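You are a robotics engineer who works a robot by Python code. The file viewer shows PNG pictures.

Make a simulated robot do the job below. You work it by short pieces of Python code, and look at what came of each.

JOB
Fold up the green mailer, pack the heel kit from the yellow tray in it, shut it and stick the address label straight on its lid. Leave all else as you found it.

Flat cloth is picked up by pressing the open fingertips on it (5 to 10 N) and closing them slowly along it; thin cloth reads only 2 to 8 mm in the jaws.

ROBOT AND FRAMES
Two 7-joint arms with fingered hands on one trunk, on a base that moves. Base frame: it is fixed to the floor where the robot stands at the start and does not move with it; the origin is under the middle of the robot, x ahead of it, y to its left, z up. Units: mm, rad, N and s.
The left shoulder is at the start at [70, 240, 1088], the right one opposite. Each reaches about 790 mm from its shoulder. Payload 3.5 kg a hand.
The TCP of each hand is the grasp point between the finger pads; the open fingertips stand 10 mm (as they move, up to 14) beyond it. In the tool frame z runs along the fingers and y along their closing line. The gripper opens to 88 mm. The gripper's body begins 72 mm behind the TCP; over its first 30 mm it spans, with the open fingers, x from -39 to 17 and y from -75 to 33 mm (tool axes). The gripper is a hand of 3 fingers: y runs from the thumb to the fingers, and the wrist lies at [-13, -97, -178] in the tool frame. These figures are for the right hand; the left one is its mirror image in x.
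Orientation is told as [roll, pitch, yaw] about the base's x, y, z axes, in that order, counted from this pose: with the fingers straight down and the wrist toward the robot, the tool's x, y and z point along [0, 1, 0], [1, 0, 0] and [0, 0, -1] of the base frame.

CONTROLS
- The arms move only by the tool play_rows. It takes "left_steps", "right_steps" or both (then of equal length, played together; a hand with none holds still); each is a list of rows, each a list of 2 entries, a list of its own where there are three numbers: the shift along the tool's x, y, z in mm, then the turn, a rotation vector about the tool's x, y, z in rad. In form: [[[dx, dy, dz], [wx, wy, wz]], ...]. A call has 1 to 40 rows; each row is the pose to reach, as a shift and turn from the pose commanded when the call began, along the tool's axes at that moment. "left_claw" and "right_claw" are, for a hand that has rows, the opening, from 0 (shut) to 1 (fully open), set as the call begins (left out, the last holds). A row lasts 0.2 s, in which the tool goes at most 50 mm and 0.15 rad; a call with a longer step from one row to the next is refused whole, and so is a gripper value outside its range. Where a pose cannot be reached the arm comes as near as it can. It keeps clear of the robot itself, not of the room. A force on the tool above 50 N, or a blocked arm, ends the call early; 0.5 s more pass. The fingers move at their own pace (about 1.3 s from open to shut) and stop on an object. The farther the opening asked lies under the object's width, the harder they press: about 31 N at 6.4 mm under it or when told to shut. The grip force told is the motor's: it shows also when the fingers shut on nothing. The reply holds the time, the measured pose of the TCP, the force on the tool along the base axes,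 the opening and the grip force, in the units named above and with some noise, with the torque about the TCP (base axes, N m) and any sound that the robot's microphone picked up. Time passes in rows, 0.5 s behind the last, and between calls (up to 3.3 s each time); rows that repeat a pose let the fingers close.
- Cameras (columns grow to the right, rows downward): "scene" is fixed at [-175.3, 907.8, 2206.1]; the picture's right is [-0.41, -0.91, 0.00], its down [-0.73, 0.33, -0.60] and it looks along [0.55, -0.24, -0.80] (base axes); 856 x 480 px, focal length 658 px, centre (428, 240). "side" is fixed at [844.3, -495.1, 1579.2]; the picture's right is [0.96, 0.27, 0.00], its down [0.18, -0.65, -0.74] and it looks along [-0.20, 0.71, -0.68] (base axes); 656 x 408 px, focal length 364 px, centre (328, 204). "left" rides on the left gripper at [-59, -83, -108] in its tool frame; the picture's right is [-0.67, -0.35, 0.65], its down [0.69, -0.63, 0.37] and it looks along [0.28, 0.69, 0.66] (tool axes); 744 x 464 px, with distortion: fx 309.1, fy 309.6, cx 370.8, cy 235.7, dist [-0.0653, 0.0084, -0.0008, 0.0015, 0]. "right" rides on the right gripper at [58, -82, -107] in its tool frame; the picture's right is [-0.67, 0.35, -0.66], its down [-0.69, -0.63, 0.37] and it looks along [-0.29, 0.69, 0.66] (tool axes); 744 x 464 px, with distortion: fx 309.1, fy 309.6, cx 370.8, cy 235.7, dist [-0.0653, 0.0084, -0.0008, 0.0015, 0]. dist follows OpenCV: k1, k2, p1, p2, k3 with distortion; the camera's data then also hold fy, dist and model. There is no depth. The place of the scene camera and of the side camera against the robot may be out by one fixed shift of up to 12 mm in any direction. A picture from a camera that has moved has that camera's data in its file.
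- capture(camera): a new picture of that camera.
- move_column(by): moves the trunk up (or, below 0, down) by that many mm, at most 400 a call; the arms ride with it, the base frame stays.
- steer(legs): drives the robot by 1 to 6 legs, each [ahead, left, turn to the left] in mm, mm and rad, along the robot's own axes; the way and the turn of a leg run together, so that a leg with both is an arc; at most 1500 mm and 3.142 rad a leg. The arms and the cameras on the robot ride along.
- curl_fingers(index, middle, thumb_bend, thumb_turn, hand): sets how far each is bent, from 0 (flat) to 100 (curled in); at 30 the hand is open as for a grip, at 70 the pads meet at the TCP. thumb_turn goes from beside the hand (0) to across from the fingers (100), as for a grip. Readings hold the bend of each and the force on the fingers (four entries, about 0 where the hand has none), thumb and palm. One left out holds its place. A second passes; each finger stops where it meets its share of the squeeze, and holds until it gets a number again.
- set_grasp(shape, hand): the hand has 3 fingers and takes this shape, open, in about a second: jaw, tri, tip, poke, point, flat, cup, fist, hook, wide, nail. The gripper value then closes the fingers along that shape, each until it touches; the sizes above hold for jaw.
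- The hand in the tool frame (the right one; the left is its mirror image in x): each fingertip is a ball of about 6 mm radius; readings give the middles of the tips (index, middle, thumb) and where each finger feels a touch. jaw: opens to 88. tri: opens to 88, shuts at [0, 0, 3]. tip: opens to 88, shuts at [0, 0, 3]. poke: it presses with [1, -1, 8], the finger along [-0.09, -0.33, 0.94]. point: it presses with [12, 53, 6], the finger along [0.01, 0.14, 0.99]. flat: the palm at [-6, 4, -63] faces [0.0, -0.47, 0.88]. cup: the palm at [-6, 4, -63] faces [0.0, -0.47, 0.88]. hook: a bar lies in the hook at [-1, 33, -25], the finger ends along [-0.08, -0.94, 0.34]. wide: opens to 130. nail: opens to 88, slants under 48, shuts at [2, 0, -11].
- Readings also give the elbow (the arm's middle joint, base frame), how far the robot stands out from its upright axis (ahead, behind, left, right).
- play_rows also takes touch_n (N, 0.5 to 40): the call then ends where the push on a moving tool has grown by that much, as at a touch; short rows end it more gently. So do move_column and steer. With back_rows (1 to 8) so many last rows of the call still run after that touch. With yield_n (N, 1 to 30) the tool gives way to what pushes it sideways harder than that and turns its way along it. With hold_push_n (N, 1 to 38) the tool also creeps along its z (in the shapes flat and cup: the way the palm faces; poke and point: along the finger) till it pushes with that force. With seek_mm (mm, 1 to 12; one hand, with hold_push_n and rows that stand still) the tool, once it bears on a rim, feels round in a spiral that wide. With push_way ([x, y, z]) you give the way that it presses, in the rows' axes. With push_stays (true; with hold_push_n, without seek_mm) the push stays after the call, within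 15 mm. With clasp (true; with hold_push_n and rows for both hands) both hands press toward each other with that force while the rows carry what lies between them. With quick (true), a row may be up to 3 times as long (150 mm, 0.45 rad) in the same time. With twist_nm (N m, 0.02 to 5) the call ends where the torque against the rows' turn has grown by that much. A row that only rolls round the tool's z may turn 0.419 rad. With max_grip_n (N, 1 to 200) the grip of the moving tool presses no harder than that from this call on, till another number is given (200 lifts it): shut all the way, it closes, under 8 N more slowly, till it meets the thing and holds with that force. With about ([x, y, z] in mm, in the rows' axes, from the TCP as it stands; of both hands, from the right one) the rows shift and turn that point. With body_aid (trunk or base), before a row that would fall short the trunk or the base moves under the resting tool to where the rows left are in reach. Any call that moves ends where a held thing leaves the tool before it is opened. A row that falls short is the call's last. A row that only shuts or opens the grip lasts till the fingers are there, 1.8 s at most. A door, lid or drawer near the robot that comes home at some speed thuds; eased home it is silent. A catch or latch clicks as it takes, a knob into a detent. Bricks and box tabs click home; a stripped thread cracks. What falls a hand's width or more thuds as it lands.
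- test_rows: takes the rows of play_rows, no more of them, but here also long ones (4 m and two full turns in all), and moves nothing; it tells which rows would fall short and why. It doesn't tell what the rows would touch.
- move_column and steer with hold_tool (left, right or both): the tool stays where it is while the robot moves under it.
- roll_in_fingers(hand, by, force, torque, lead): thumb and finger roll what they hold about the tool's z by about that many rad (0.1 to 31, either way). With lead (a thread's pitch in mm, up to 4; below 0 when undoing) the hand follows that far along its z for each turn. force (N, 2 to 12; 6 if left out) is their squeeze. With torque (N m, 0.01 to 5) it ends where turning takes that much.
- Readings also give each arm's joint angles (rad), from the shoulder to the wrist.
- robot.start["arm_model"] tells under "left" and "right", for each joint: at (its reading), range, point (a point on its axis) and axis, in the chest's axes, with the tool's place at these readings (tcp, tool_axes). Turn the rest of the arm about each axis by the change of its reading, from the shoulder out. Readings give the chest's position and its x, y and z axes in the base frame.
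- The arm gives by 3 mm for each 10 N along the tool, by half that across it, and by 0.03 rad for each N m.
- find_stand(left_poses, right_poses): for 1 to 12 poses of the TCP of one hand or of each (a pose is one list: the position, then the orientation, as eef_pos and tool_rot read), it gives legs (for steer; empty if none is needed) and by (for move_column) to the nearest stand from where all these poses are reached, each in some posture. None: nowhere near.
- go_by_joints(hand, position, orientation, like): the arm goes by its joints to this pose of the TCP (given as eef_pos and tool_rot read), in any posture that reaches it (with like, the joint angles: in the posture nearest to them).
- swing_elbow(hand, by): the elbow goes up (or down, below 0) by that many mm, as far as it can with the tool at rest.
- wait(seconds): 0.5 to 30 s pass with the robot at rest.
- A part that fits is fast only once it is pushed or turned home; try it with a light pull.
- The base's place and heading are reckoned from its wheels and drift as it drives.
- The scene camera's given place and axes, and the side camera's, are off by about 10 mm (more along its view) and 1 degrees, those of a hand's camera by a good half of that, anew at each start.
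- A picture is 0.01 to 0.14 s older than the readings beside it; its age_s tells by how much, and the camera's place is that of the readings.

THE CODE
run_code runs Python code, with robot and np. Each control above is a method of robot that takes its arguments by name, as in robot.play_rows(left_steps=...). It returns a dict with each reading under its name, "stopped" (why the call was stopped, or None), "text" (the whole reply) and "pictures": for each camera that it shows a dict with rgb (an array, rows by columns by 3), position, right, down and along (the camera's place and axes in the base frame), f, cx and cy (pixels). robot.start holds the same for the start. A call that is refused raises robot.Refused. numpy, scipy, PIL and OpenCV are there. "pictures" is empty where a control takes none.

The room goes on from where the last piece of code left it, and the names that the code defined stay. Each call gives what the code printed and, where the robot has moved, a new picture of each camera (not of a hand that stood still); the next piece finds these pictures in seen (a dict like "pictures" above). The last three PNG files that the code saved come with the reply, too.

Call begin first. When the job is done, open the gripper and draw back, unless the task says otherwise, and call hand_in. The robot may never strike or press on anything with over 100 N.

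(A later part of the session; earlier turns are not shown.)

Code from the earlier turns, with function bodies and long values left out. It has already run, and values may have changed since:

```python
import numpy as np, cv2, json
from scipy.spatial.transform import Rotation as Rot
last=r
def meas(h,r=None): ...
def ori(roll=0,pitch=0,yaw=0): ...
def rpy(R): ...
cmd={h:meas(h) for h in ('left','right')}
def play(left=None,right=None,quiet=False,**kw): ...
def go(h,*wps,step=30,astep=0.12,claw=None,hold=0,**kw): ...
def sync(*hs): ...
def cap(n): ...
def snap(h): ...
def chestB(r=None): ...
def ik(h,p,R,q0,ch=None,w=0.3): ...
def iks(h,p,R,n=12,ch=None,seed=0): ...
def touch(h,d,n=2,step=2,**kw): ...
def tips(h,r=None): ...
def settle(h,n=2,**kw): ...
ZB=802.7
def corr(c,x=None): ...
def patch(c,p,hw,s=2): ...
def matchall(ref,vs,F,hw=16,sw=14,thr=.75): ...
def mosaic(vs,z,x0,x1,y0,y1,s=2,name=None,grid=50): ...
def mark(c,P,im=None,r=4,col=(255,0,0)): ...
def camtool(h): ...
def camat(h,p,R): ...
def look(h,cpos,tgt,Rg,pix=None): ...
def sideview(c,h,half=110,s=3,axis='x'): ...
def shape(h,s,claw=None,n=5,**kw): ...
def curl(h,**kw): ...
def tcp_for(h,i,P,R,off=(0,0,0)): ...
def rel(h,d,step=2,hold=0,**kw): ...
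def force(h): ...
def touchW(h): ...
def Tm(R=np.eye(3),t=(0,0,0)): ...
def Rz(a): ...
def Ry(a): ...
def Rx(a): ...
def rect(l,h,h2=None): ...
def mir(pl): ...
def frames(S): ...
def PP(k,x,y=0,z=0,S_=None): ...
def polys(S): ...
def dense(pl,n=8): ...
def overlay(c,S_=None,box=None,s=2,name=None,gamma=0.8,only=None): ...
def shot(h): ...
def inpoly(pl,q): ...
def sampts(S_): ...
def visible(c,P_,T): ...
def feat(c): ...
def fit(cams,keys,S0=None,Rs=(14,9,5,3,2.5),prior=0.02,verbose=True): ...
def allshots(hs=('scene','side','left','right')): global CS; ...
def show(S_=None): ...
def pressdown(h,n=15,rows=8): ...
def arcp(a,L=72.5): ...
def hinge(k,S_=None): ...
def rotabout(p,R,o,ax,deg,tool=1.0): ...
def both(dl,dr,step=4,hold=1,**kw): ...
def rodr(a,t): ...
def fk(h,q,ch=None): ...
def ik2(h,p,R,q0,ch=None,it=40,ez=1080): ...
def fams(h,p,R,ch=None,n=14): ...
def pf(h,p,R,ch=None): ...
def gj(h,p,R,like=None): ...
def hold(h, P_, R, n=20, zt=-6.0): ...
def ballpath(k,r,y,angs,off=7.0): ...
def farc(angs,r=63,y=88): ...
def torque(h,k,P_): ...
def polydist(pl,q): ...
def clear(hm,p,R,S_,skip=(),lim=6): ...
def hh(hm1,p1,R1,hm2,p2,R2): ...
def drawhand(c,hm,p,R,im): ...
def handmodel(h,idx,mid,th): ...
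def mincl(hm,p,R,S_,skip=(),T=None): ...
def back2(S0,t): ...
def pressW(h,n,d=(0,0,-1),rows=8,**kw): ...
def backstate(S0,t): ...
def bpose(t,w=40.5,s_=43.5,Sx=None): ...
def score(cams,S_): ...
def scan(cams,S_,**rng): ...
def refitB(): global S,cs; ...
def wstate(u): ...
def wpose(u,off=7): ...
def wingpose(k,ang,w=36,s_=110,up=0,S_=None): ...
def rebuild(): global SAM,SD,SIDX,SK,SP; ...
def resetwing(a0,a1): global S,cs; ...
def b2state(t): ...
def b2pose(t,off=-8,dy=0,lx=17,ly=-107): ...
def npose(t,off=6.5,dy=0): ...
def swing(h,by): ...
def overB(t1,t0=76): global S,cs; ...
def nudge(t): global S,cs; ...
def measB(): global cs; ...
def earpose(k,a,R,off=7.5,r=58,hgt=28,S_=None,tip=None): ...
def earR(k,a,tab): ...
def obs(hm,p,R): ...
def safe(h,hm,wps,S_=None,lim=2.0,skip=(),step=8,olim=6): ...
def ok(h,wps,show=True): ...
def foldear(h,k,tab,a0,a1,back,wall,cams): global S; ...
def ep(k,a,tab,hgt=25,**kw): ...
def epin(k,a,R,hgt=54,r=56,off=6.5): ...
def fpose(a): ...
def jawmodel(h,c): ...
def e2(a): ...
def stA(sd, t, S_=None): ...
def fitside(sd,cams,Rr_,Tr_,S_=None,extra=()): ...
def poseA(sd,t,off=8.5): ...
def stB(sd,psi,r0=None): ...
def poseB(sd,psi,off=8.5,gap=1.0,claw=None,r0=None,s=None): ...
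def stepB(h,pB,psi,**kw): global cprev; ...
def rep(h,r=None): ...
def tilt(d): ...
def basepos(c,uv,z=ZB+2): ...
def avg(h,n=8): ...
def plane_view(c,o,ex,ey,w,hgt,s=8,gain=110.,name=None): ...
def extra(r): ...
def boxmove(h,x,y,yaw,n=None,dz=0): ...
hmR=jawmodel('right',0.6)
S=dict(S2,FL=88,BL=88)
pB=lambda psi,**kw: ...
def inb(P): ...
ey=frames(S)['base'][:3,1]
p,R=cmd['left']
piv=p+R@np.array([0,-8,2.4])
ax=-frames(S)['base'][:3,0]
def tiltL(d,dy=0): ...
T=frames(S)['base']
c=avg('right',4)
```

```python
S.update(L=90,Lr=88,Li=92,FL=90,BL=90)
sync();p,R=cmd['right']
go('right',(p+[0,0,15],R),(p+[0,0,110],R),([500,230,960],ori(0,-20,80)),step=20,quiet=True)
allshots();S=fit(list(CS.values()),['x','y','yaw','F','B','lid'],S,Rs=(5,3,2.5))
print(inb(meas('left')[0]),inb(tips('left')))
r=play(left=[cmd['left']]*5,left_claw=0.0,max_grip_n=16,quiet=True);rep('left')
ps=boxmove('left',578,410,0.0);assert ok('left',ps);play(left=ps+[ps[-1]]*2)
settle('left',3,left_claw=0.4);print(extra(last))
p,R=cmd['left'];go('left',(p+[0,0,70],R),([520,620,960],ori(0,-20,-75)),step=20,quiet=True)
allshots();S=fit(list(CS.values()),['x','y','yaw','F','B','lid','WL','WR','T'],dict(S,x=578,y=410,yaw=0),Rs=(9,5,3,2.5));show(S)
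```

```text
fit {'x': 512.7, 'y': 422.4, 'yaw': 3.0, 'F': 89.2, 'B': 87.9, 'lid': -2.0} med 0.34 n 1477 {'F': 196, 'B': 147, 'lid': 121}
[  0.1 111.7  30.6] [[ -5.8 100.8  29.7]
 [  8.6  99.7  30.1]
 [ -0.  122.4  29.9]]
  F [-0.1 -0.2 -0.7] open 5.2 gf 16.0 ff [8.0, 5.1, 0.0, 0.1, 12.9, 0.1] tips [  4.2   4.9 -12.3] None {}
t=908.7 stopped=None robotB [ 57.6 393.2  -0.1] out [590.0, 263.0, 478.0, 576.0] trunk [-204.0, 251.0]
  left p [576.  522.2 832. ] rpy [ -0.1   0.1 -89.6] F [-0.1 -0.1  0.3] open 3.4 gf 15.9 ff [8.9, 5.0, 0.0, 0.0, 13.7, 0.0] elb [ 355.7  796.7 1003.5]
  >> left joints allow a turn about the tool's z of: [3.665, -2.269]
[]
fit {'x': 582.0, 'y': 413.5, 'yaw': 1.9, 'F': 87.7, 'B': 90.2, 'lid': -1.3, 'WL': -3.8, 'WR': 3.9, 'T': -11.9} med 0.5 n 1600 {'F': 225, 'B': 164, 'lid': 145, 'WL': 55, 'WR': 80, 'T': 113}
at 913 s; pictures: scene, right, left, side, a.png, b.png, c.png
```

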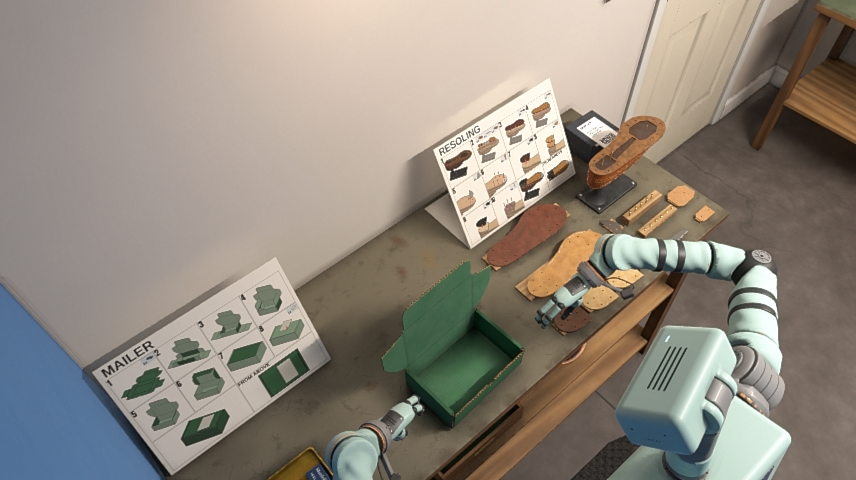

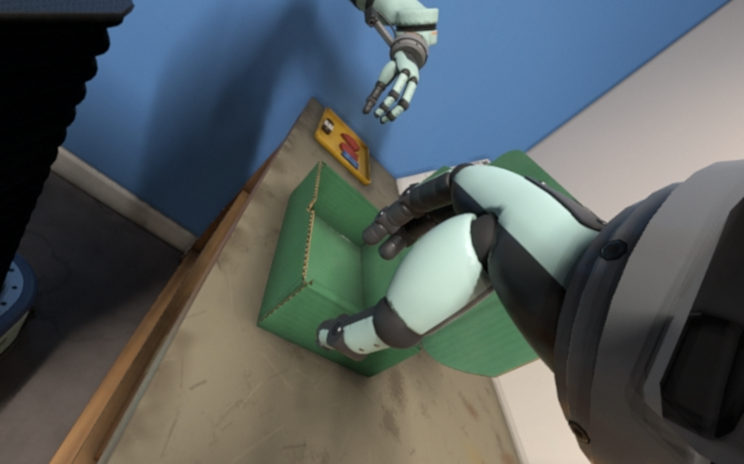

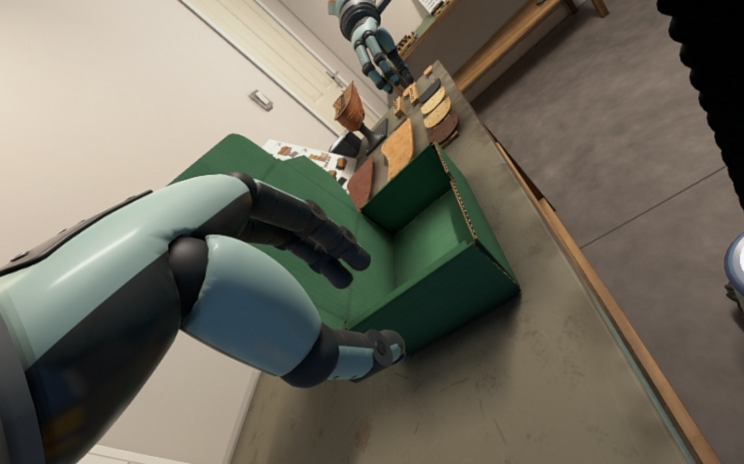

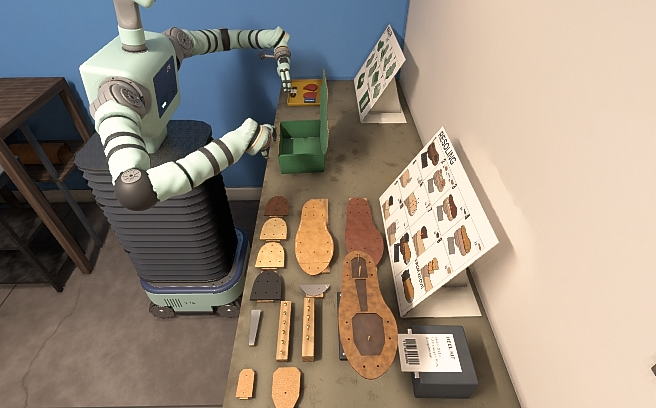

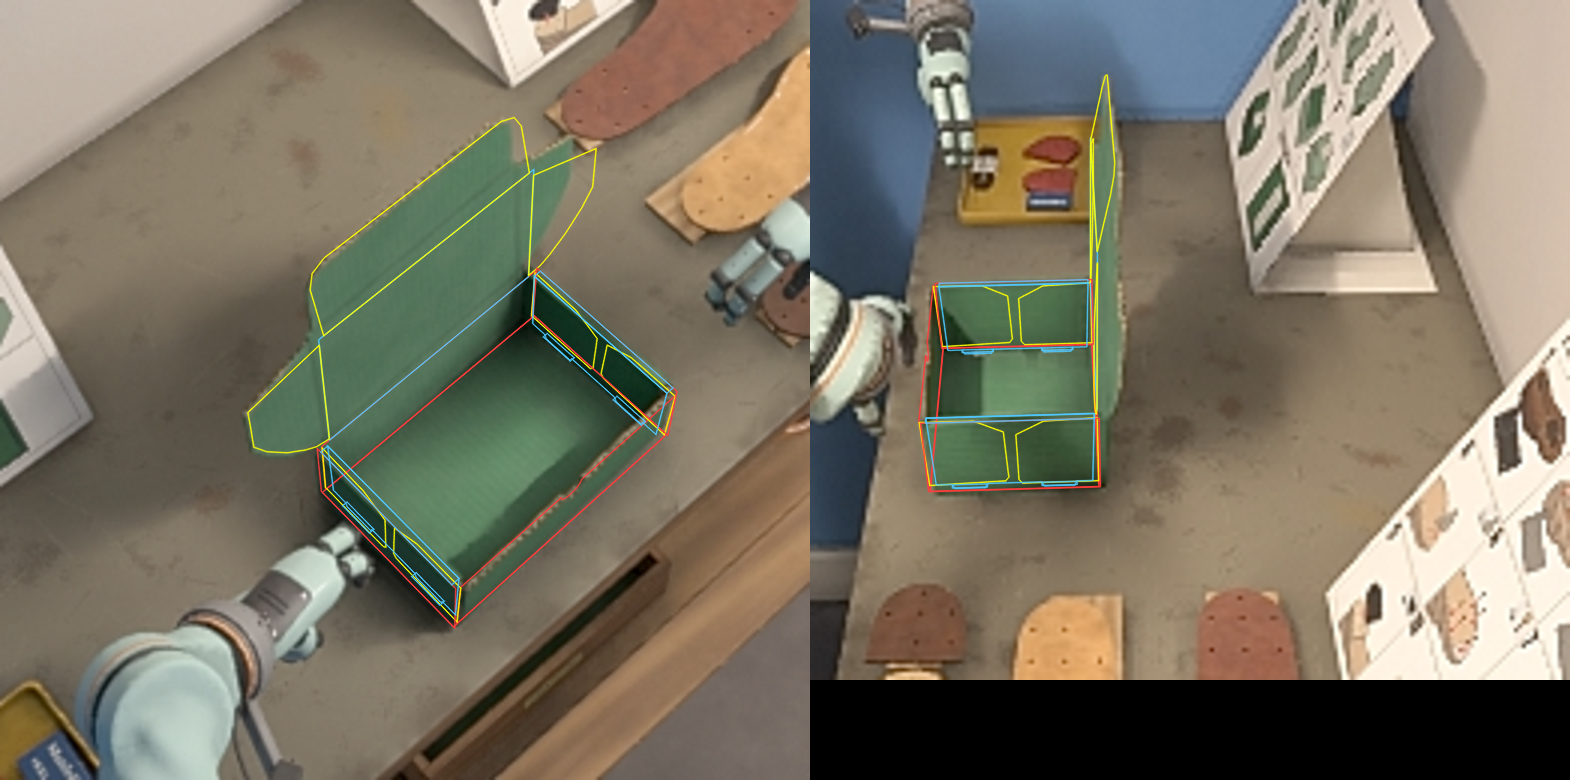

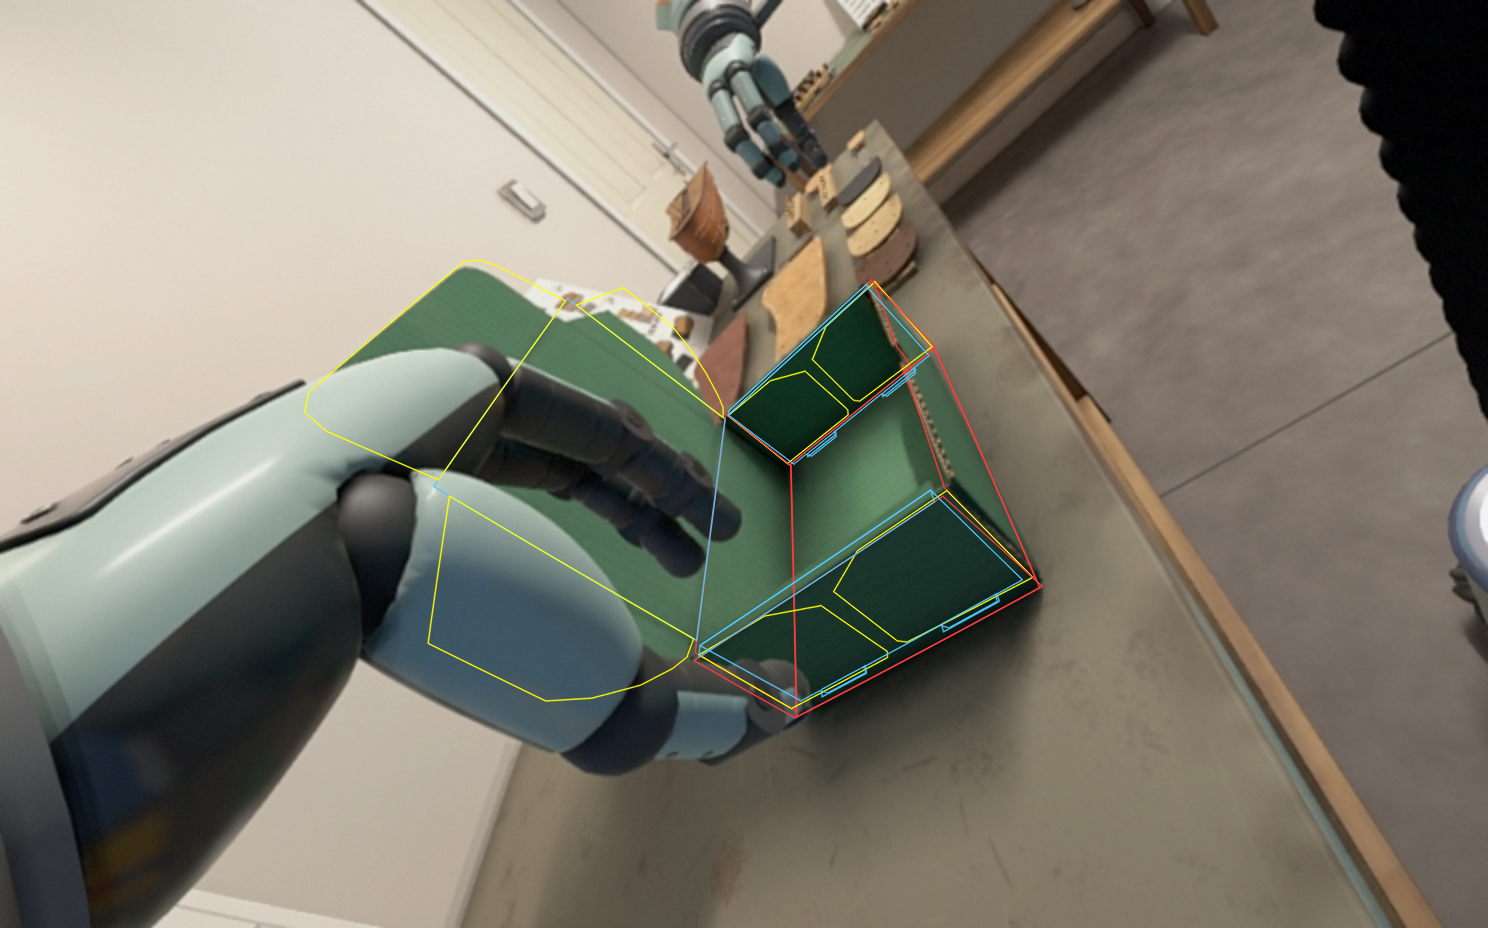

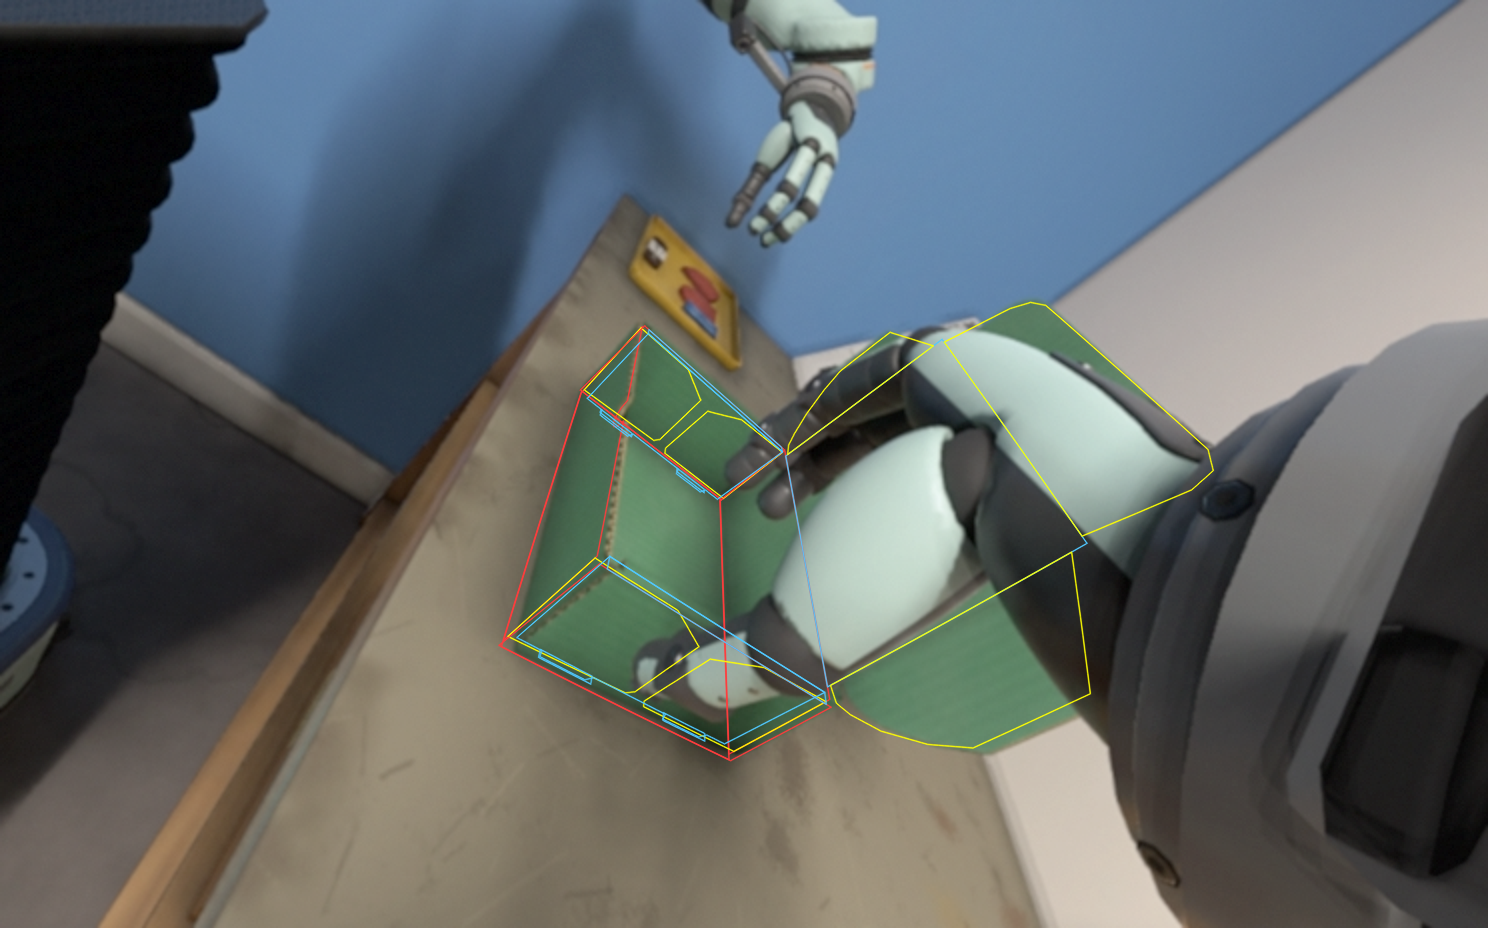

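```python
cams=list(CS.values())
S2=dict(S,T=0,WL=0,WR=-3,lid=-2,B=88.3,F=88.5)
best=max(((score(cams,dict(S2,x=x,yaw=yw)),x,yw) for x in np.arange(578,596,2) for yw in np.arange(0,9,1)));print(best)
S2.update(x=best[1],yaw=best[2]);S2=scan(cams,S2,y=(405,420,1),lid=(-20,5,1.5))
S2=fit(cams,['x','y','yaw','F','B','lid'],S2,Rs=(5,3,2.5));S=fit(cams,['x','y','yaw','F','B','lid','WL','WR','T'],S2,Rs=(3,2.5));show(S)
```

```text
(np.float32(1135.1692), np.int64(584), np.int64(4))
scan {'y': 416.0, 'lid': -2.0}
fit {'x': 583.9, 'y': 415.6, 'yaw': 4.1, 'F': 89.2, 'B': 87.8, 'lid': -0.8} med 0.48 n 1862 {'F': 279, 'B': 168, 'lid': 167}
fit {'x': 583.8, 'y': 415.4, 'yaw': 4.3, 'F': 89.3, 'B': 87.5, 'lid': -0.7, 'WL': -3.3, 'WR': -0.6, 'T': 2.5} med 0.43 n 1858 {'F': 279, 'B': 168, 'lid': 168, 'WL': 94, 'WR': 135, 'T': 113}
at 913 s; pictures: a.png, b.png, c.png
```

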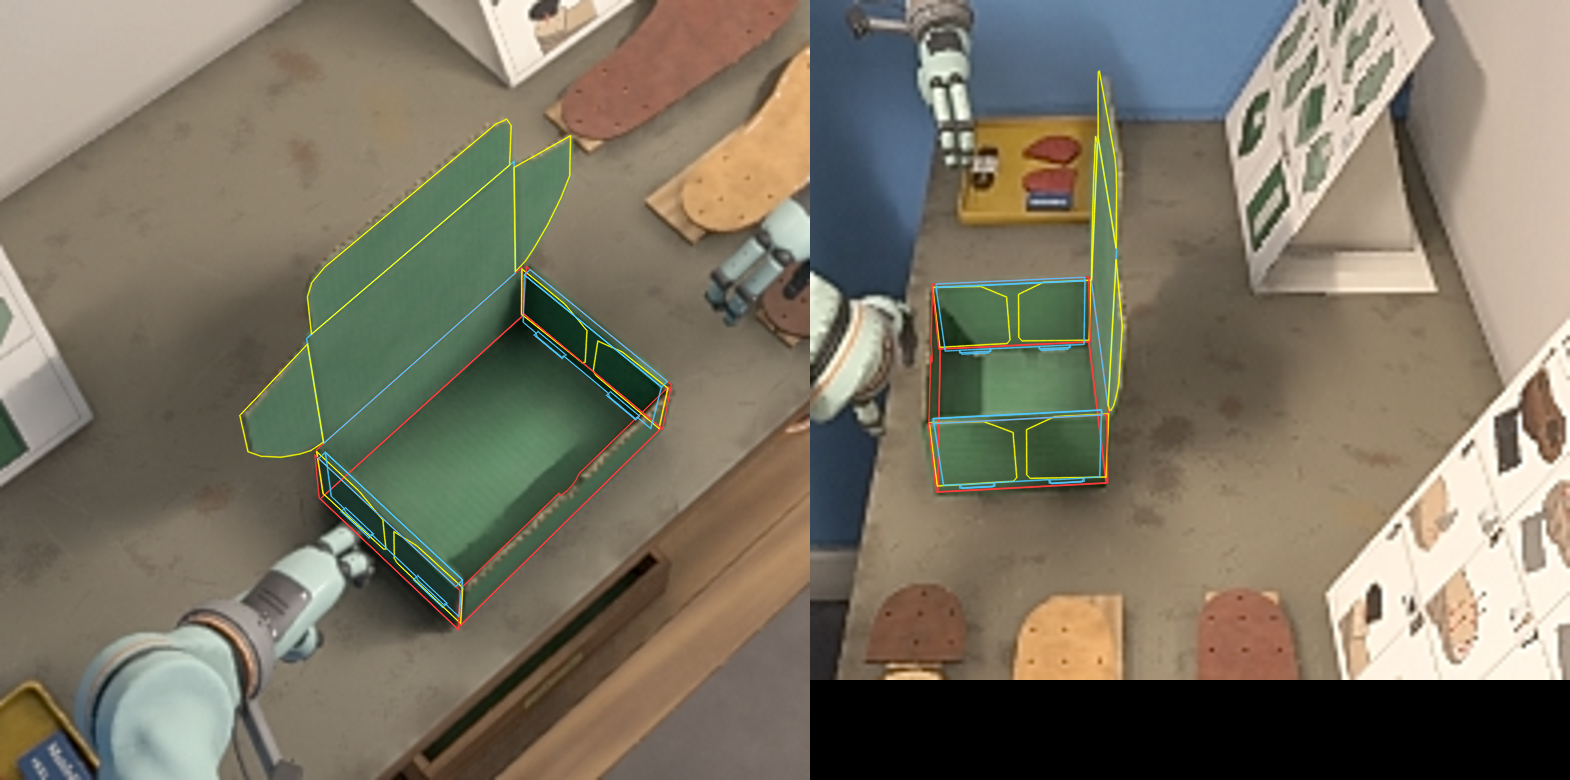

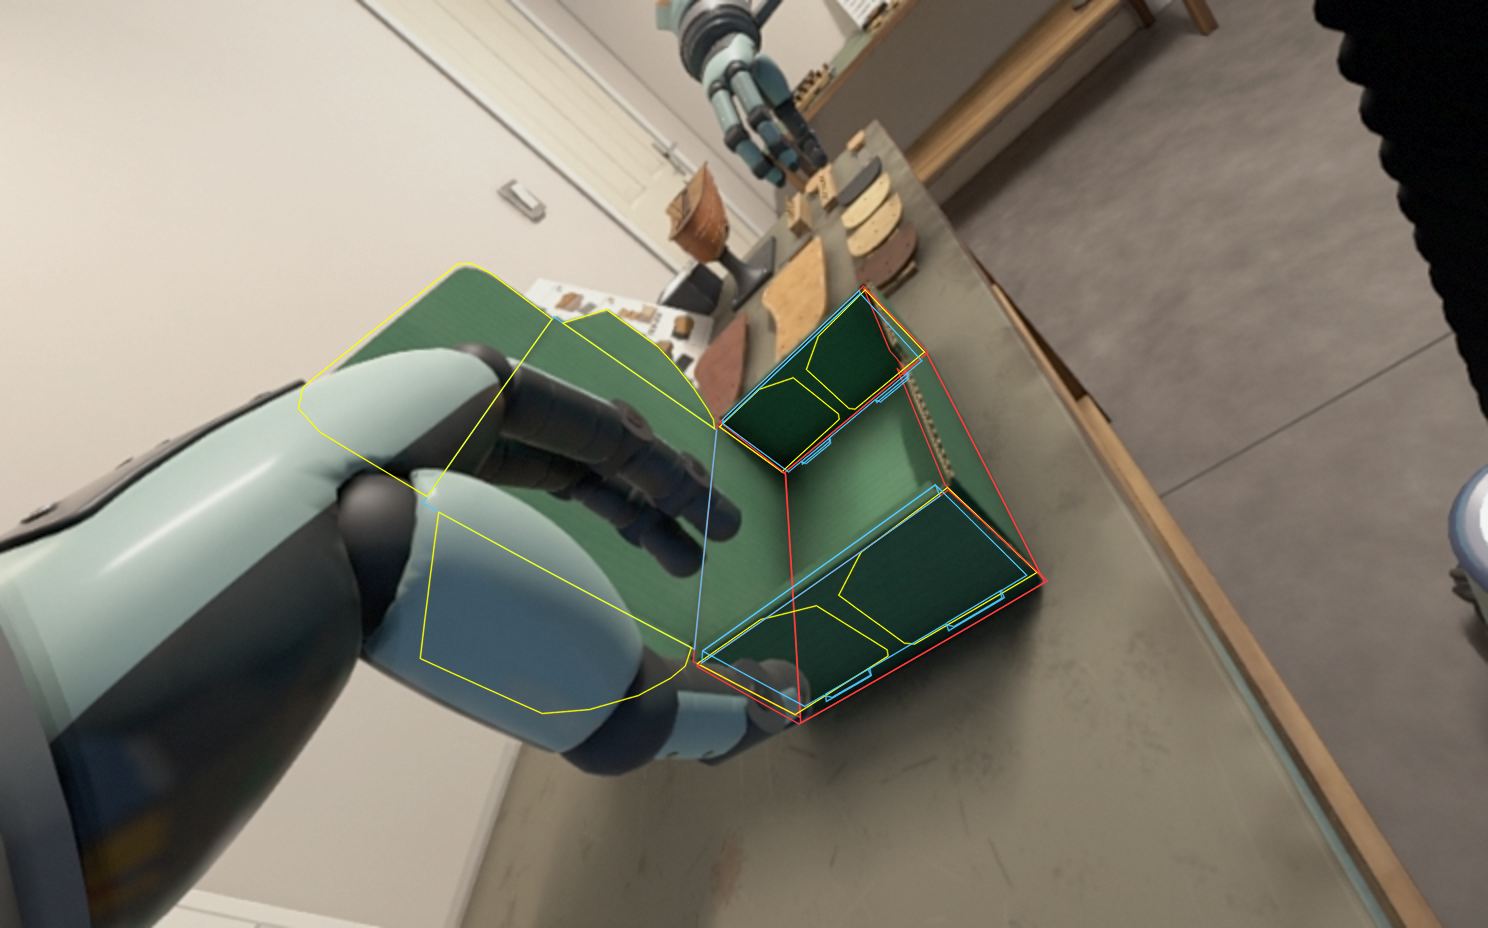

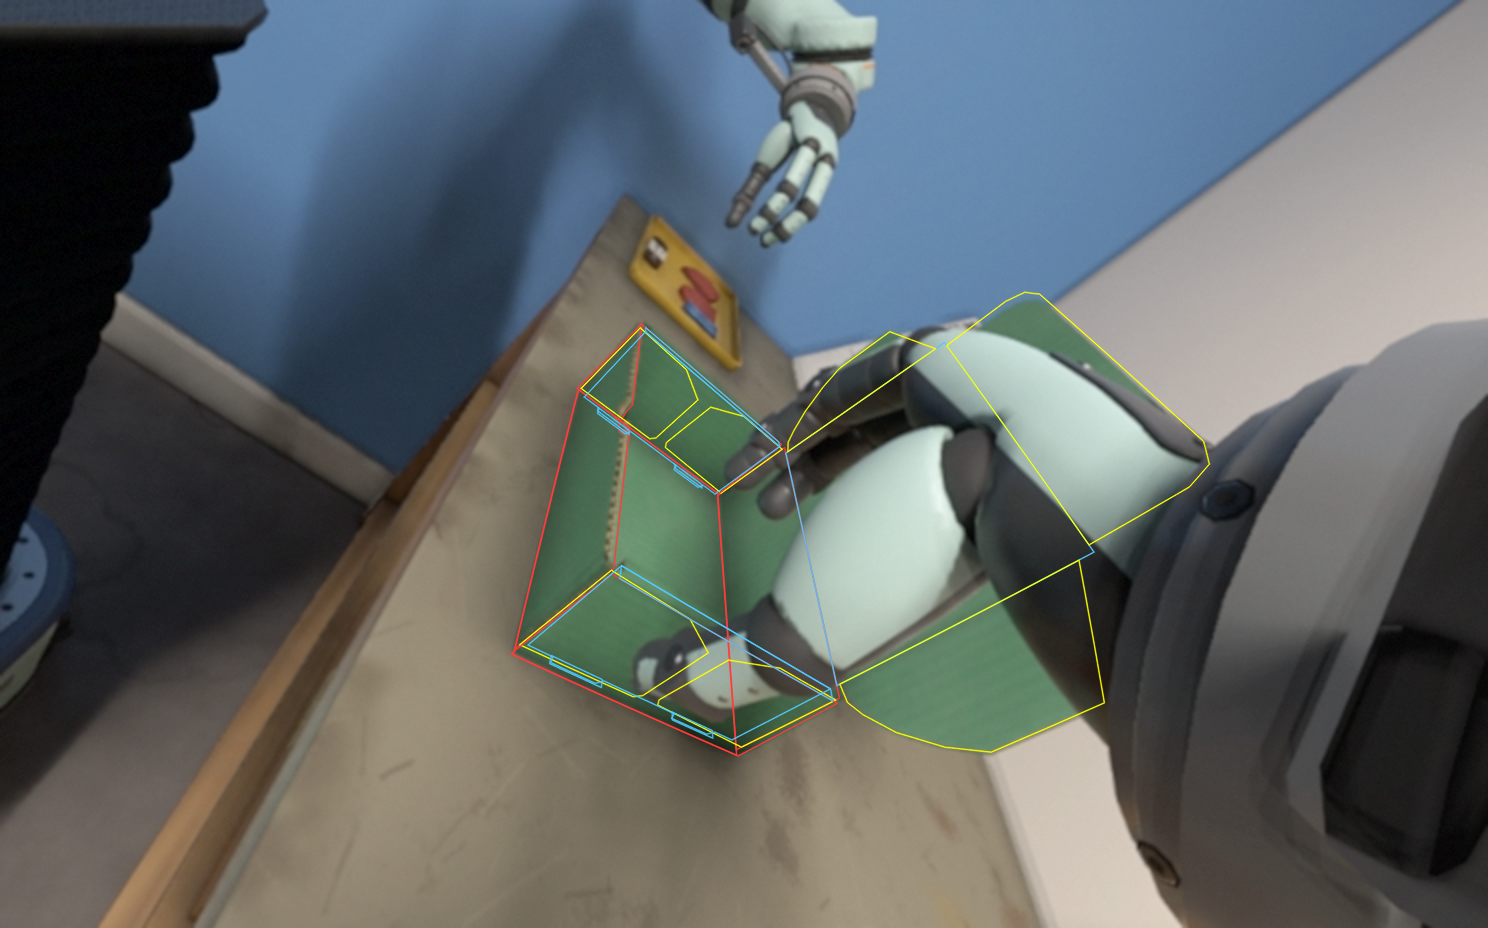

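```python
S.update(T=0,WL=-2,WR=-1,B=88,lid=-1)
def tuckpose(th,beta=45,r=48,y=55,lead=0,S_=None):
    Sx=dict(S_ or S,T=th);T=frames(Sx)['T'];T2=frames(dict(Sx,T=th+lead))['T'];b=np.radians(beta)
    z=-np.cos(b)*T2[:3,0]-np.sin(b)*T2[:3,1];yv=-T2[:3,2];R=np.array([np.cross(yv,z),yv,z]).T
    return (T@np.array([r,y,-1,1]))[:3]-R@np.array([0,0,2.5]),R
hmS=jawmodel('left',0.02)
Rh=ori(0,-0.5,90+S['yaw']-5);ph=PP('base',-8,-50);ph[2]=ZB+9
print(last['left_joint angles'])
for beta in (30,55):
    for th in (0,50,110):
        p,R=tuckpose(th,beta);pf('left',p,R);print('      ',clear(hmS,p,R,dict(S,T=th),lim=10,skip=('thtip','idxtip','midtip')),hh(hmS,p,R,hmR,ph,Rh))
```

```text
[0.609, 1.283, -0.323, 1.899, 2.402, -1.192, -0.538]
left [ 667.4  478.1 1072. ] [-30.    3.    4.3]
     [1.92, 1.08, -1.54, 1.64, -1.86, 0.93, -2.03] 0.88 [ 377.3  782.4 1239.5]
     [1.86, 1.08, -1.46, 1.64, 1.75, -0.98, 1.61] 0.88 [ 379.7  785.2 1228.3]
       {'idx/T': 7.7, 'th/T': 0.9, 'mid/T': 7.7} (187.0, 'thtip', 'wrist')
left [ 627.9  475.1 1056.9] [-30.  -47.    4.3]
     [1.13, 1.04, -0.95, 2.19, 0.23, -1.17, 2.1] 0.33 [ 349.6  831.2 1064. ]
     [1.69, 1.16, -1.64, 2.2, 2.6, 1.25, -1.17] 0.26 [ 366.2  818.3 1187.6]
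     [2.32, 0.89, -2.43, 2.18, 0.17, -1.41, -2.92] 0.08 [ 370.2  719.8 1314.2]
       {'idx/T': 7.7, 'th/T': 0.9, 'mid/T': 7.7} (166.6, 'thtip', 'flange')
left [ 615.7  474.2 1008.2] [ 150.   -73.  -175.7]
     [1.26, 0.81, -1.7, 1.62, 0.97, 1.92, -1.33] 0.87 [ 387.4  770.6 1041.7]
     [1.54, 0.72, -2.11, 1.61, -0.38, -2.39, -2.9] 0.1 [ 420.4  727.9 1097.2]
     [1.14, 0.82, -1.52, 1.62, -1.11, -1.76, 2.98] 0.02 [ 371.2  780.3 1016.9]
       {'wrist/F': -1.6, 'cam/F': -5.4, 'wrist/FL': -2.2, 'idx/T': 7.7, 'th/T': 0.9, 'mid/T': 7.7, 'wrist/L': -5.8, 'wrist/Lr': -5.2, 'wrist/Li': 2.5} (69.9, 'cam', 'idx')
left [ 667.3  478.9 1071.3] [-55.    3.    4.3]
     [1.66, 1.19, -1.39, 1.72, -1.74, 0.49, -1.8] 0.79 [ 359.7  824.8 1190.9]
     [1.74, 1.2, -1.49, 1.72, 1.67, -0.43, 1.57] 0.79 [ 358.8  822.  1204.1]
     [2.28, 1.06, -2.3, 1.71, -2.04, -0.11, -0.84] 0.27 [ 353.6  764.1 1304.4]
       {'idx/T': 7.7, 'th/T': 0.9, 'mid/T': 7.7} (187.1, 'thtip', 'wrist')
left [ 628.4  476.  1056.4] [-55.  -47.    4.3]
     [0.9, 1.05, -0.78, 2.02, -0.29, -0.44, 2.32] 0.49 [ 314.5  849.3 1027.2]
     [1.5, 1.24, -1.57, 2.04, 2.09, 0.81, -0.35] 0.48 [ 345.1  845.7 1155.4]
     [1.9, 1.16, -2.08, 2.03, -0.6, -1.07, -2.74] 0.26 [ 362.3  810.7 1223.5]
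     [0.68, 0.74, -0.4, 2.01, -2.86, 0.44, -2.11] 0.0 [293.6 803.5 938.7]
       {'idx/T': 7.7, 'th/T': 0.9, 'mid/T': 7.7} (166.6, 'thtip', 'flange')
left [ 616.3  475.1 1008.5] [ 125.   -73.  -175.7]
     [1.26, 0.89, -1.64, 1.46, 0.74, 1.68, -0.68] 0.93 [ 379.9  789.6 1054.2]
     [1.36, 0.88, -1.79, 1.46, -1.24, -1.79, -2.78] 0.22 [ 390.5  780.8 1072.3]
       {'cam/F': 9.5, 'cam/FL': -5.4, 'idx/T': 7.7, 'th/T': 0.9, 'mid/T': 7.7, 'cam/L': -7.9, 'cam/Lr': -8.6, 'cam/Li': -5.7} (113.0, 'cam', 'idx')
at 913 s; pictures: none, as the robot has not moved
```

```python
def tstate(th): return dict(S,T=th,lid=S['lid']-np.interp(th,[30,100],[0,11]))
def tp(th,beta,**kw): return tuckpose(th,beta,lead=np.interp(th,[0,15,60,100],[0,12,8,-5]),S_=tstate(th),**kw)
sync()
for beta in (25,40,55):
    p0,R0=tp(0,beta)
    wps=[([560,600,1090],ori(-10,-10,-35)),(p0-R0[:,2]*60,R0),(p0,R0)]+[tp(t,beta) for t in range(10,106,8)]
    print(beta,ok('left',wps))
    for th in (80,102):
        p,R=tp(th,beta);print('   ',th,np.round(p),rpy(R),clear(hmS,p,R,tstate(th),lim=25,skip=('thtip','idxtip','midtip','th','idx','mid')),hh(hmS,p,R,hmR,ph,Rh))
```

```text
25 True
    80 [ 637.  476. 1038.] [-25.  -70.6   4.3] {'thm/T': 23.5} (135.8, 'cam', 'palm')
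    102 [ 641.  476. 1021.] [-25.  -83.    4.3] {'thm/T': 22.3} (94.8, 'cam', 'idx')
40 True
    80 [ 637.  476. 1038.] [-40.  -70.6   4.3] {'thm/T': 18.4} (152.7, 'cam', 'idx')
    102 [ 642.  477. 1021.] [-40.  -83.    4.3] {'thm/T': 17.0} (116.8, 'cam', 'idx')
55 True
    80 [ 638.  477. 1038.] [-55.  -70.6   4.3] {'thm/T': 14.6} (159.7, 'thtip', 'flange')
    102 [ 642.  477. 1021.] [-55.  -83.    4.3] {'thm/T': 13.2} (138.1, 'cam', 'idx')
at 913 s; pictures: scene, side
```

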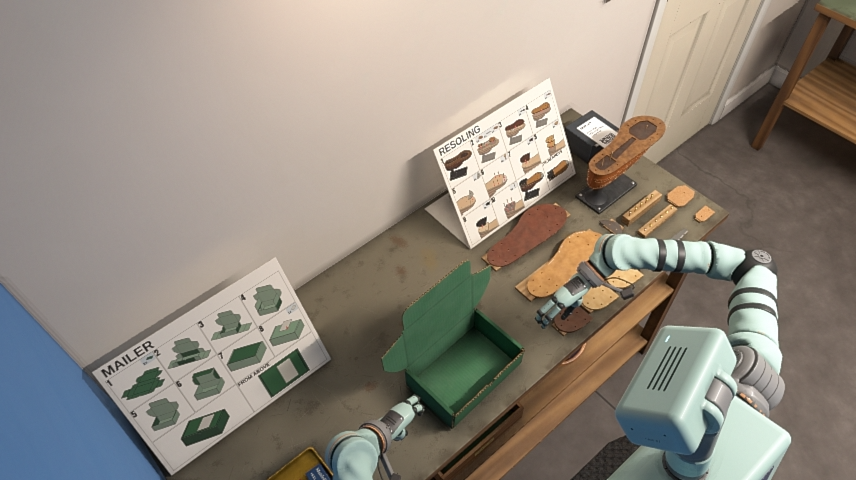

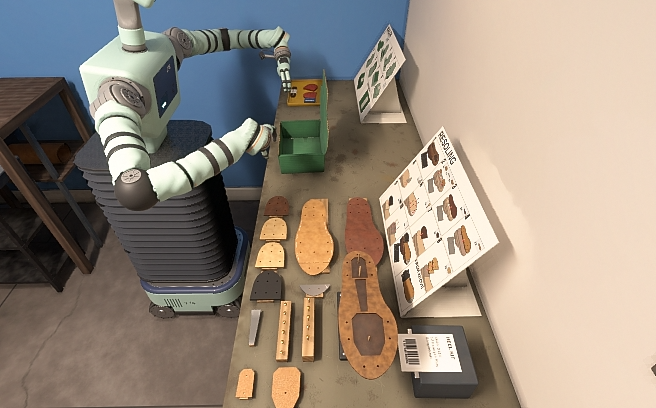

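```python
print(clear(hmR,ph,Rh,dict(S,T=110),lim=30))
wps=[([ph[0]-15,ph[1]-40,935],Rh),([ph[0],ph[1],905],Rh),(ph+[0,0,10],Rh)]
safe('right',hmR,wps);go('right',*wps,step=22,hold=1,quiet=True)
touch('right',[0,0,-18],3,step=1.5,quiet=True)
play(right=[cmd['right']]*7,hold_push_n=18,push_stays=True)
allshots();S=fit(list(CS.values()),['x','y','yaw','B','lid'],S,Rs=(4,3,2.5))
hm=jawmodel('left',0.4);p0,R0=tp(0,30)
wps=[([560,600,1090],ori(-10,-10,-35)),(p0-R0[:,2]*70+[-25,0,0],R0),(p0-R0[:,2]*50,R0),(p0,R0)]
safe('left',hm,wps);go('left',*wps,step=25,hold=2)
allshots();S2=fit(list(CS.values()),['lid','T'],S,Rs=(4,3,2.5));show(S2)
```

```text
{'midtip/base': 0.6, 'thtip/base': 0.8, 'idx/base': 9.9, 'th/base': 15.1, 'mid/base': 9.9, 'idxtip/base': 0.6, 'th/FR': 17.6, 'thtip/FR': 18.3, 'thm/FR': 15.6, 'th/BR': 22.5, 'thtip/BR': 23.0, 'thm/BR': 20.4, 'wrist/T': 18.7, 'th/R': 21.0, 'thtip/R': 21.7, 'thm/R': 18.9, 'th/Rr': 21.8, 'palm/Rr': 27.5, 'thm/Rr': 13.5, 'th/Ri': 12.6, 'palm/Ri': 27.8, 'thtip/Ri': 13.3, 'thm/Ri': 10.5, 'midtip/table': 2.3, 'thtip/table': 2.5, 'idx/table': 11.6, 'th/table': 16.8, 'mid/table': 11.6, 'idxtip/table': 2.3}
min clearance 10.5 (110.9, 'soles', 'thtip')
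t=921.4 stopped=None robotB [   57.5   393.2 -5828. ] out [590.0, 263.0, 586.0, 408.0] trunk [-204.0, 251.0]
  right p [579.2 366.6 812.4] rpy [-0.2 -0.2 89.7] F [-1.4 -0.7 17.2] open 51.9 gf 0.1 ff [0.1, 8.1, 0.1, 0.0, 9.1, 0.1] elb [ 397.6   56.  1018.1]
  >> right joints allow a turn about the tool's z of: [2.443, -1.222]
fit {'x': 583.6, 'y': 415.9, 'yaw': 4.1, 'B': 85.8, 'lid': 2.0} med 0.48 n 1716 {'B': 179, 'lid': 194}
min clearance 16.5 (139.3, 'cardM', 'mid')
t=926.1 stopped=None robotB [   57.6   393.2 -5828. ] out [664.0, 263.0, 466.0, 411.0] trunk [-204.0, 251.0]
  left p [ 666.6  475.5 1073.8] rpy [-30.    2.    4.1] F [-0.2  0.1 -0.3] open 34.0 gf 0.1 ff [0.0, 0.0, 0.0, 0.0, 0.0, 0.0] elb [ 395.3  786.  1152.3]
  >> left joints allow a turn about the tool's z of: [2.094, -1.571]
fit {'lid': 1.6, 'T': 0.2} med 0.52 n 1475 {'lid': 184, 'T': 110}
at 926 s; pictures: scene, right, left, side, a.png, b.png, c.png
```

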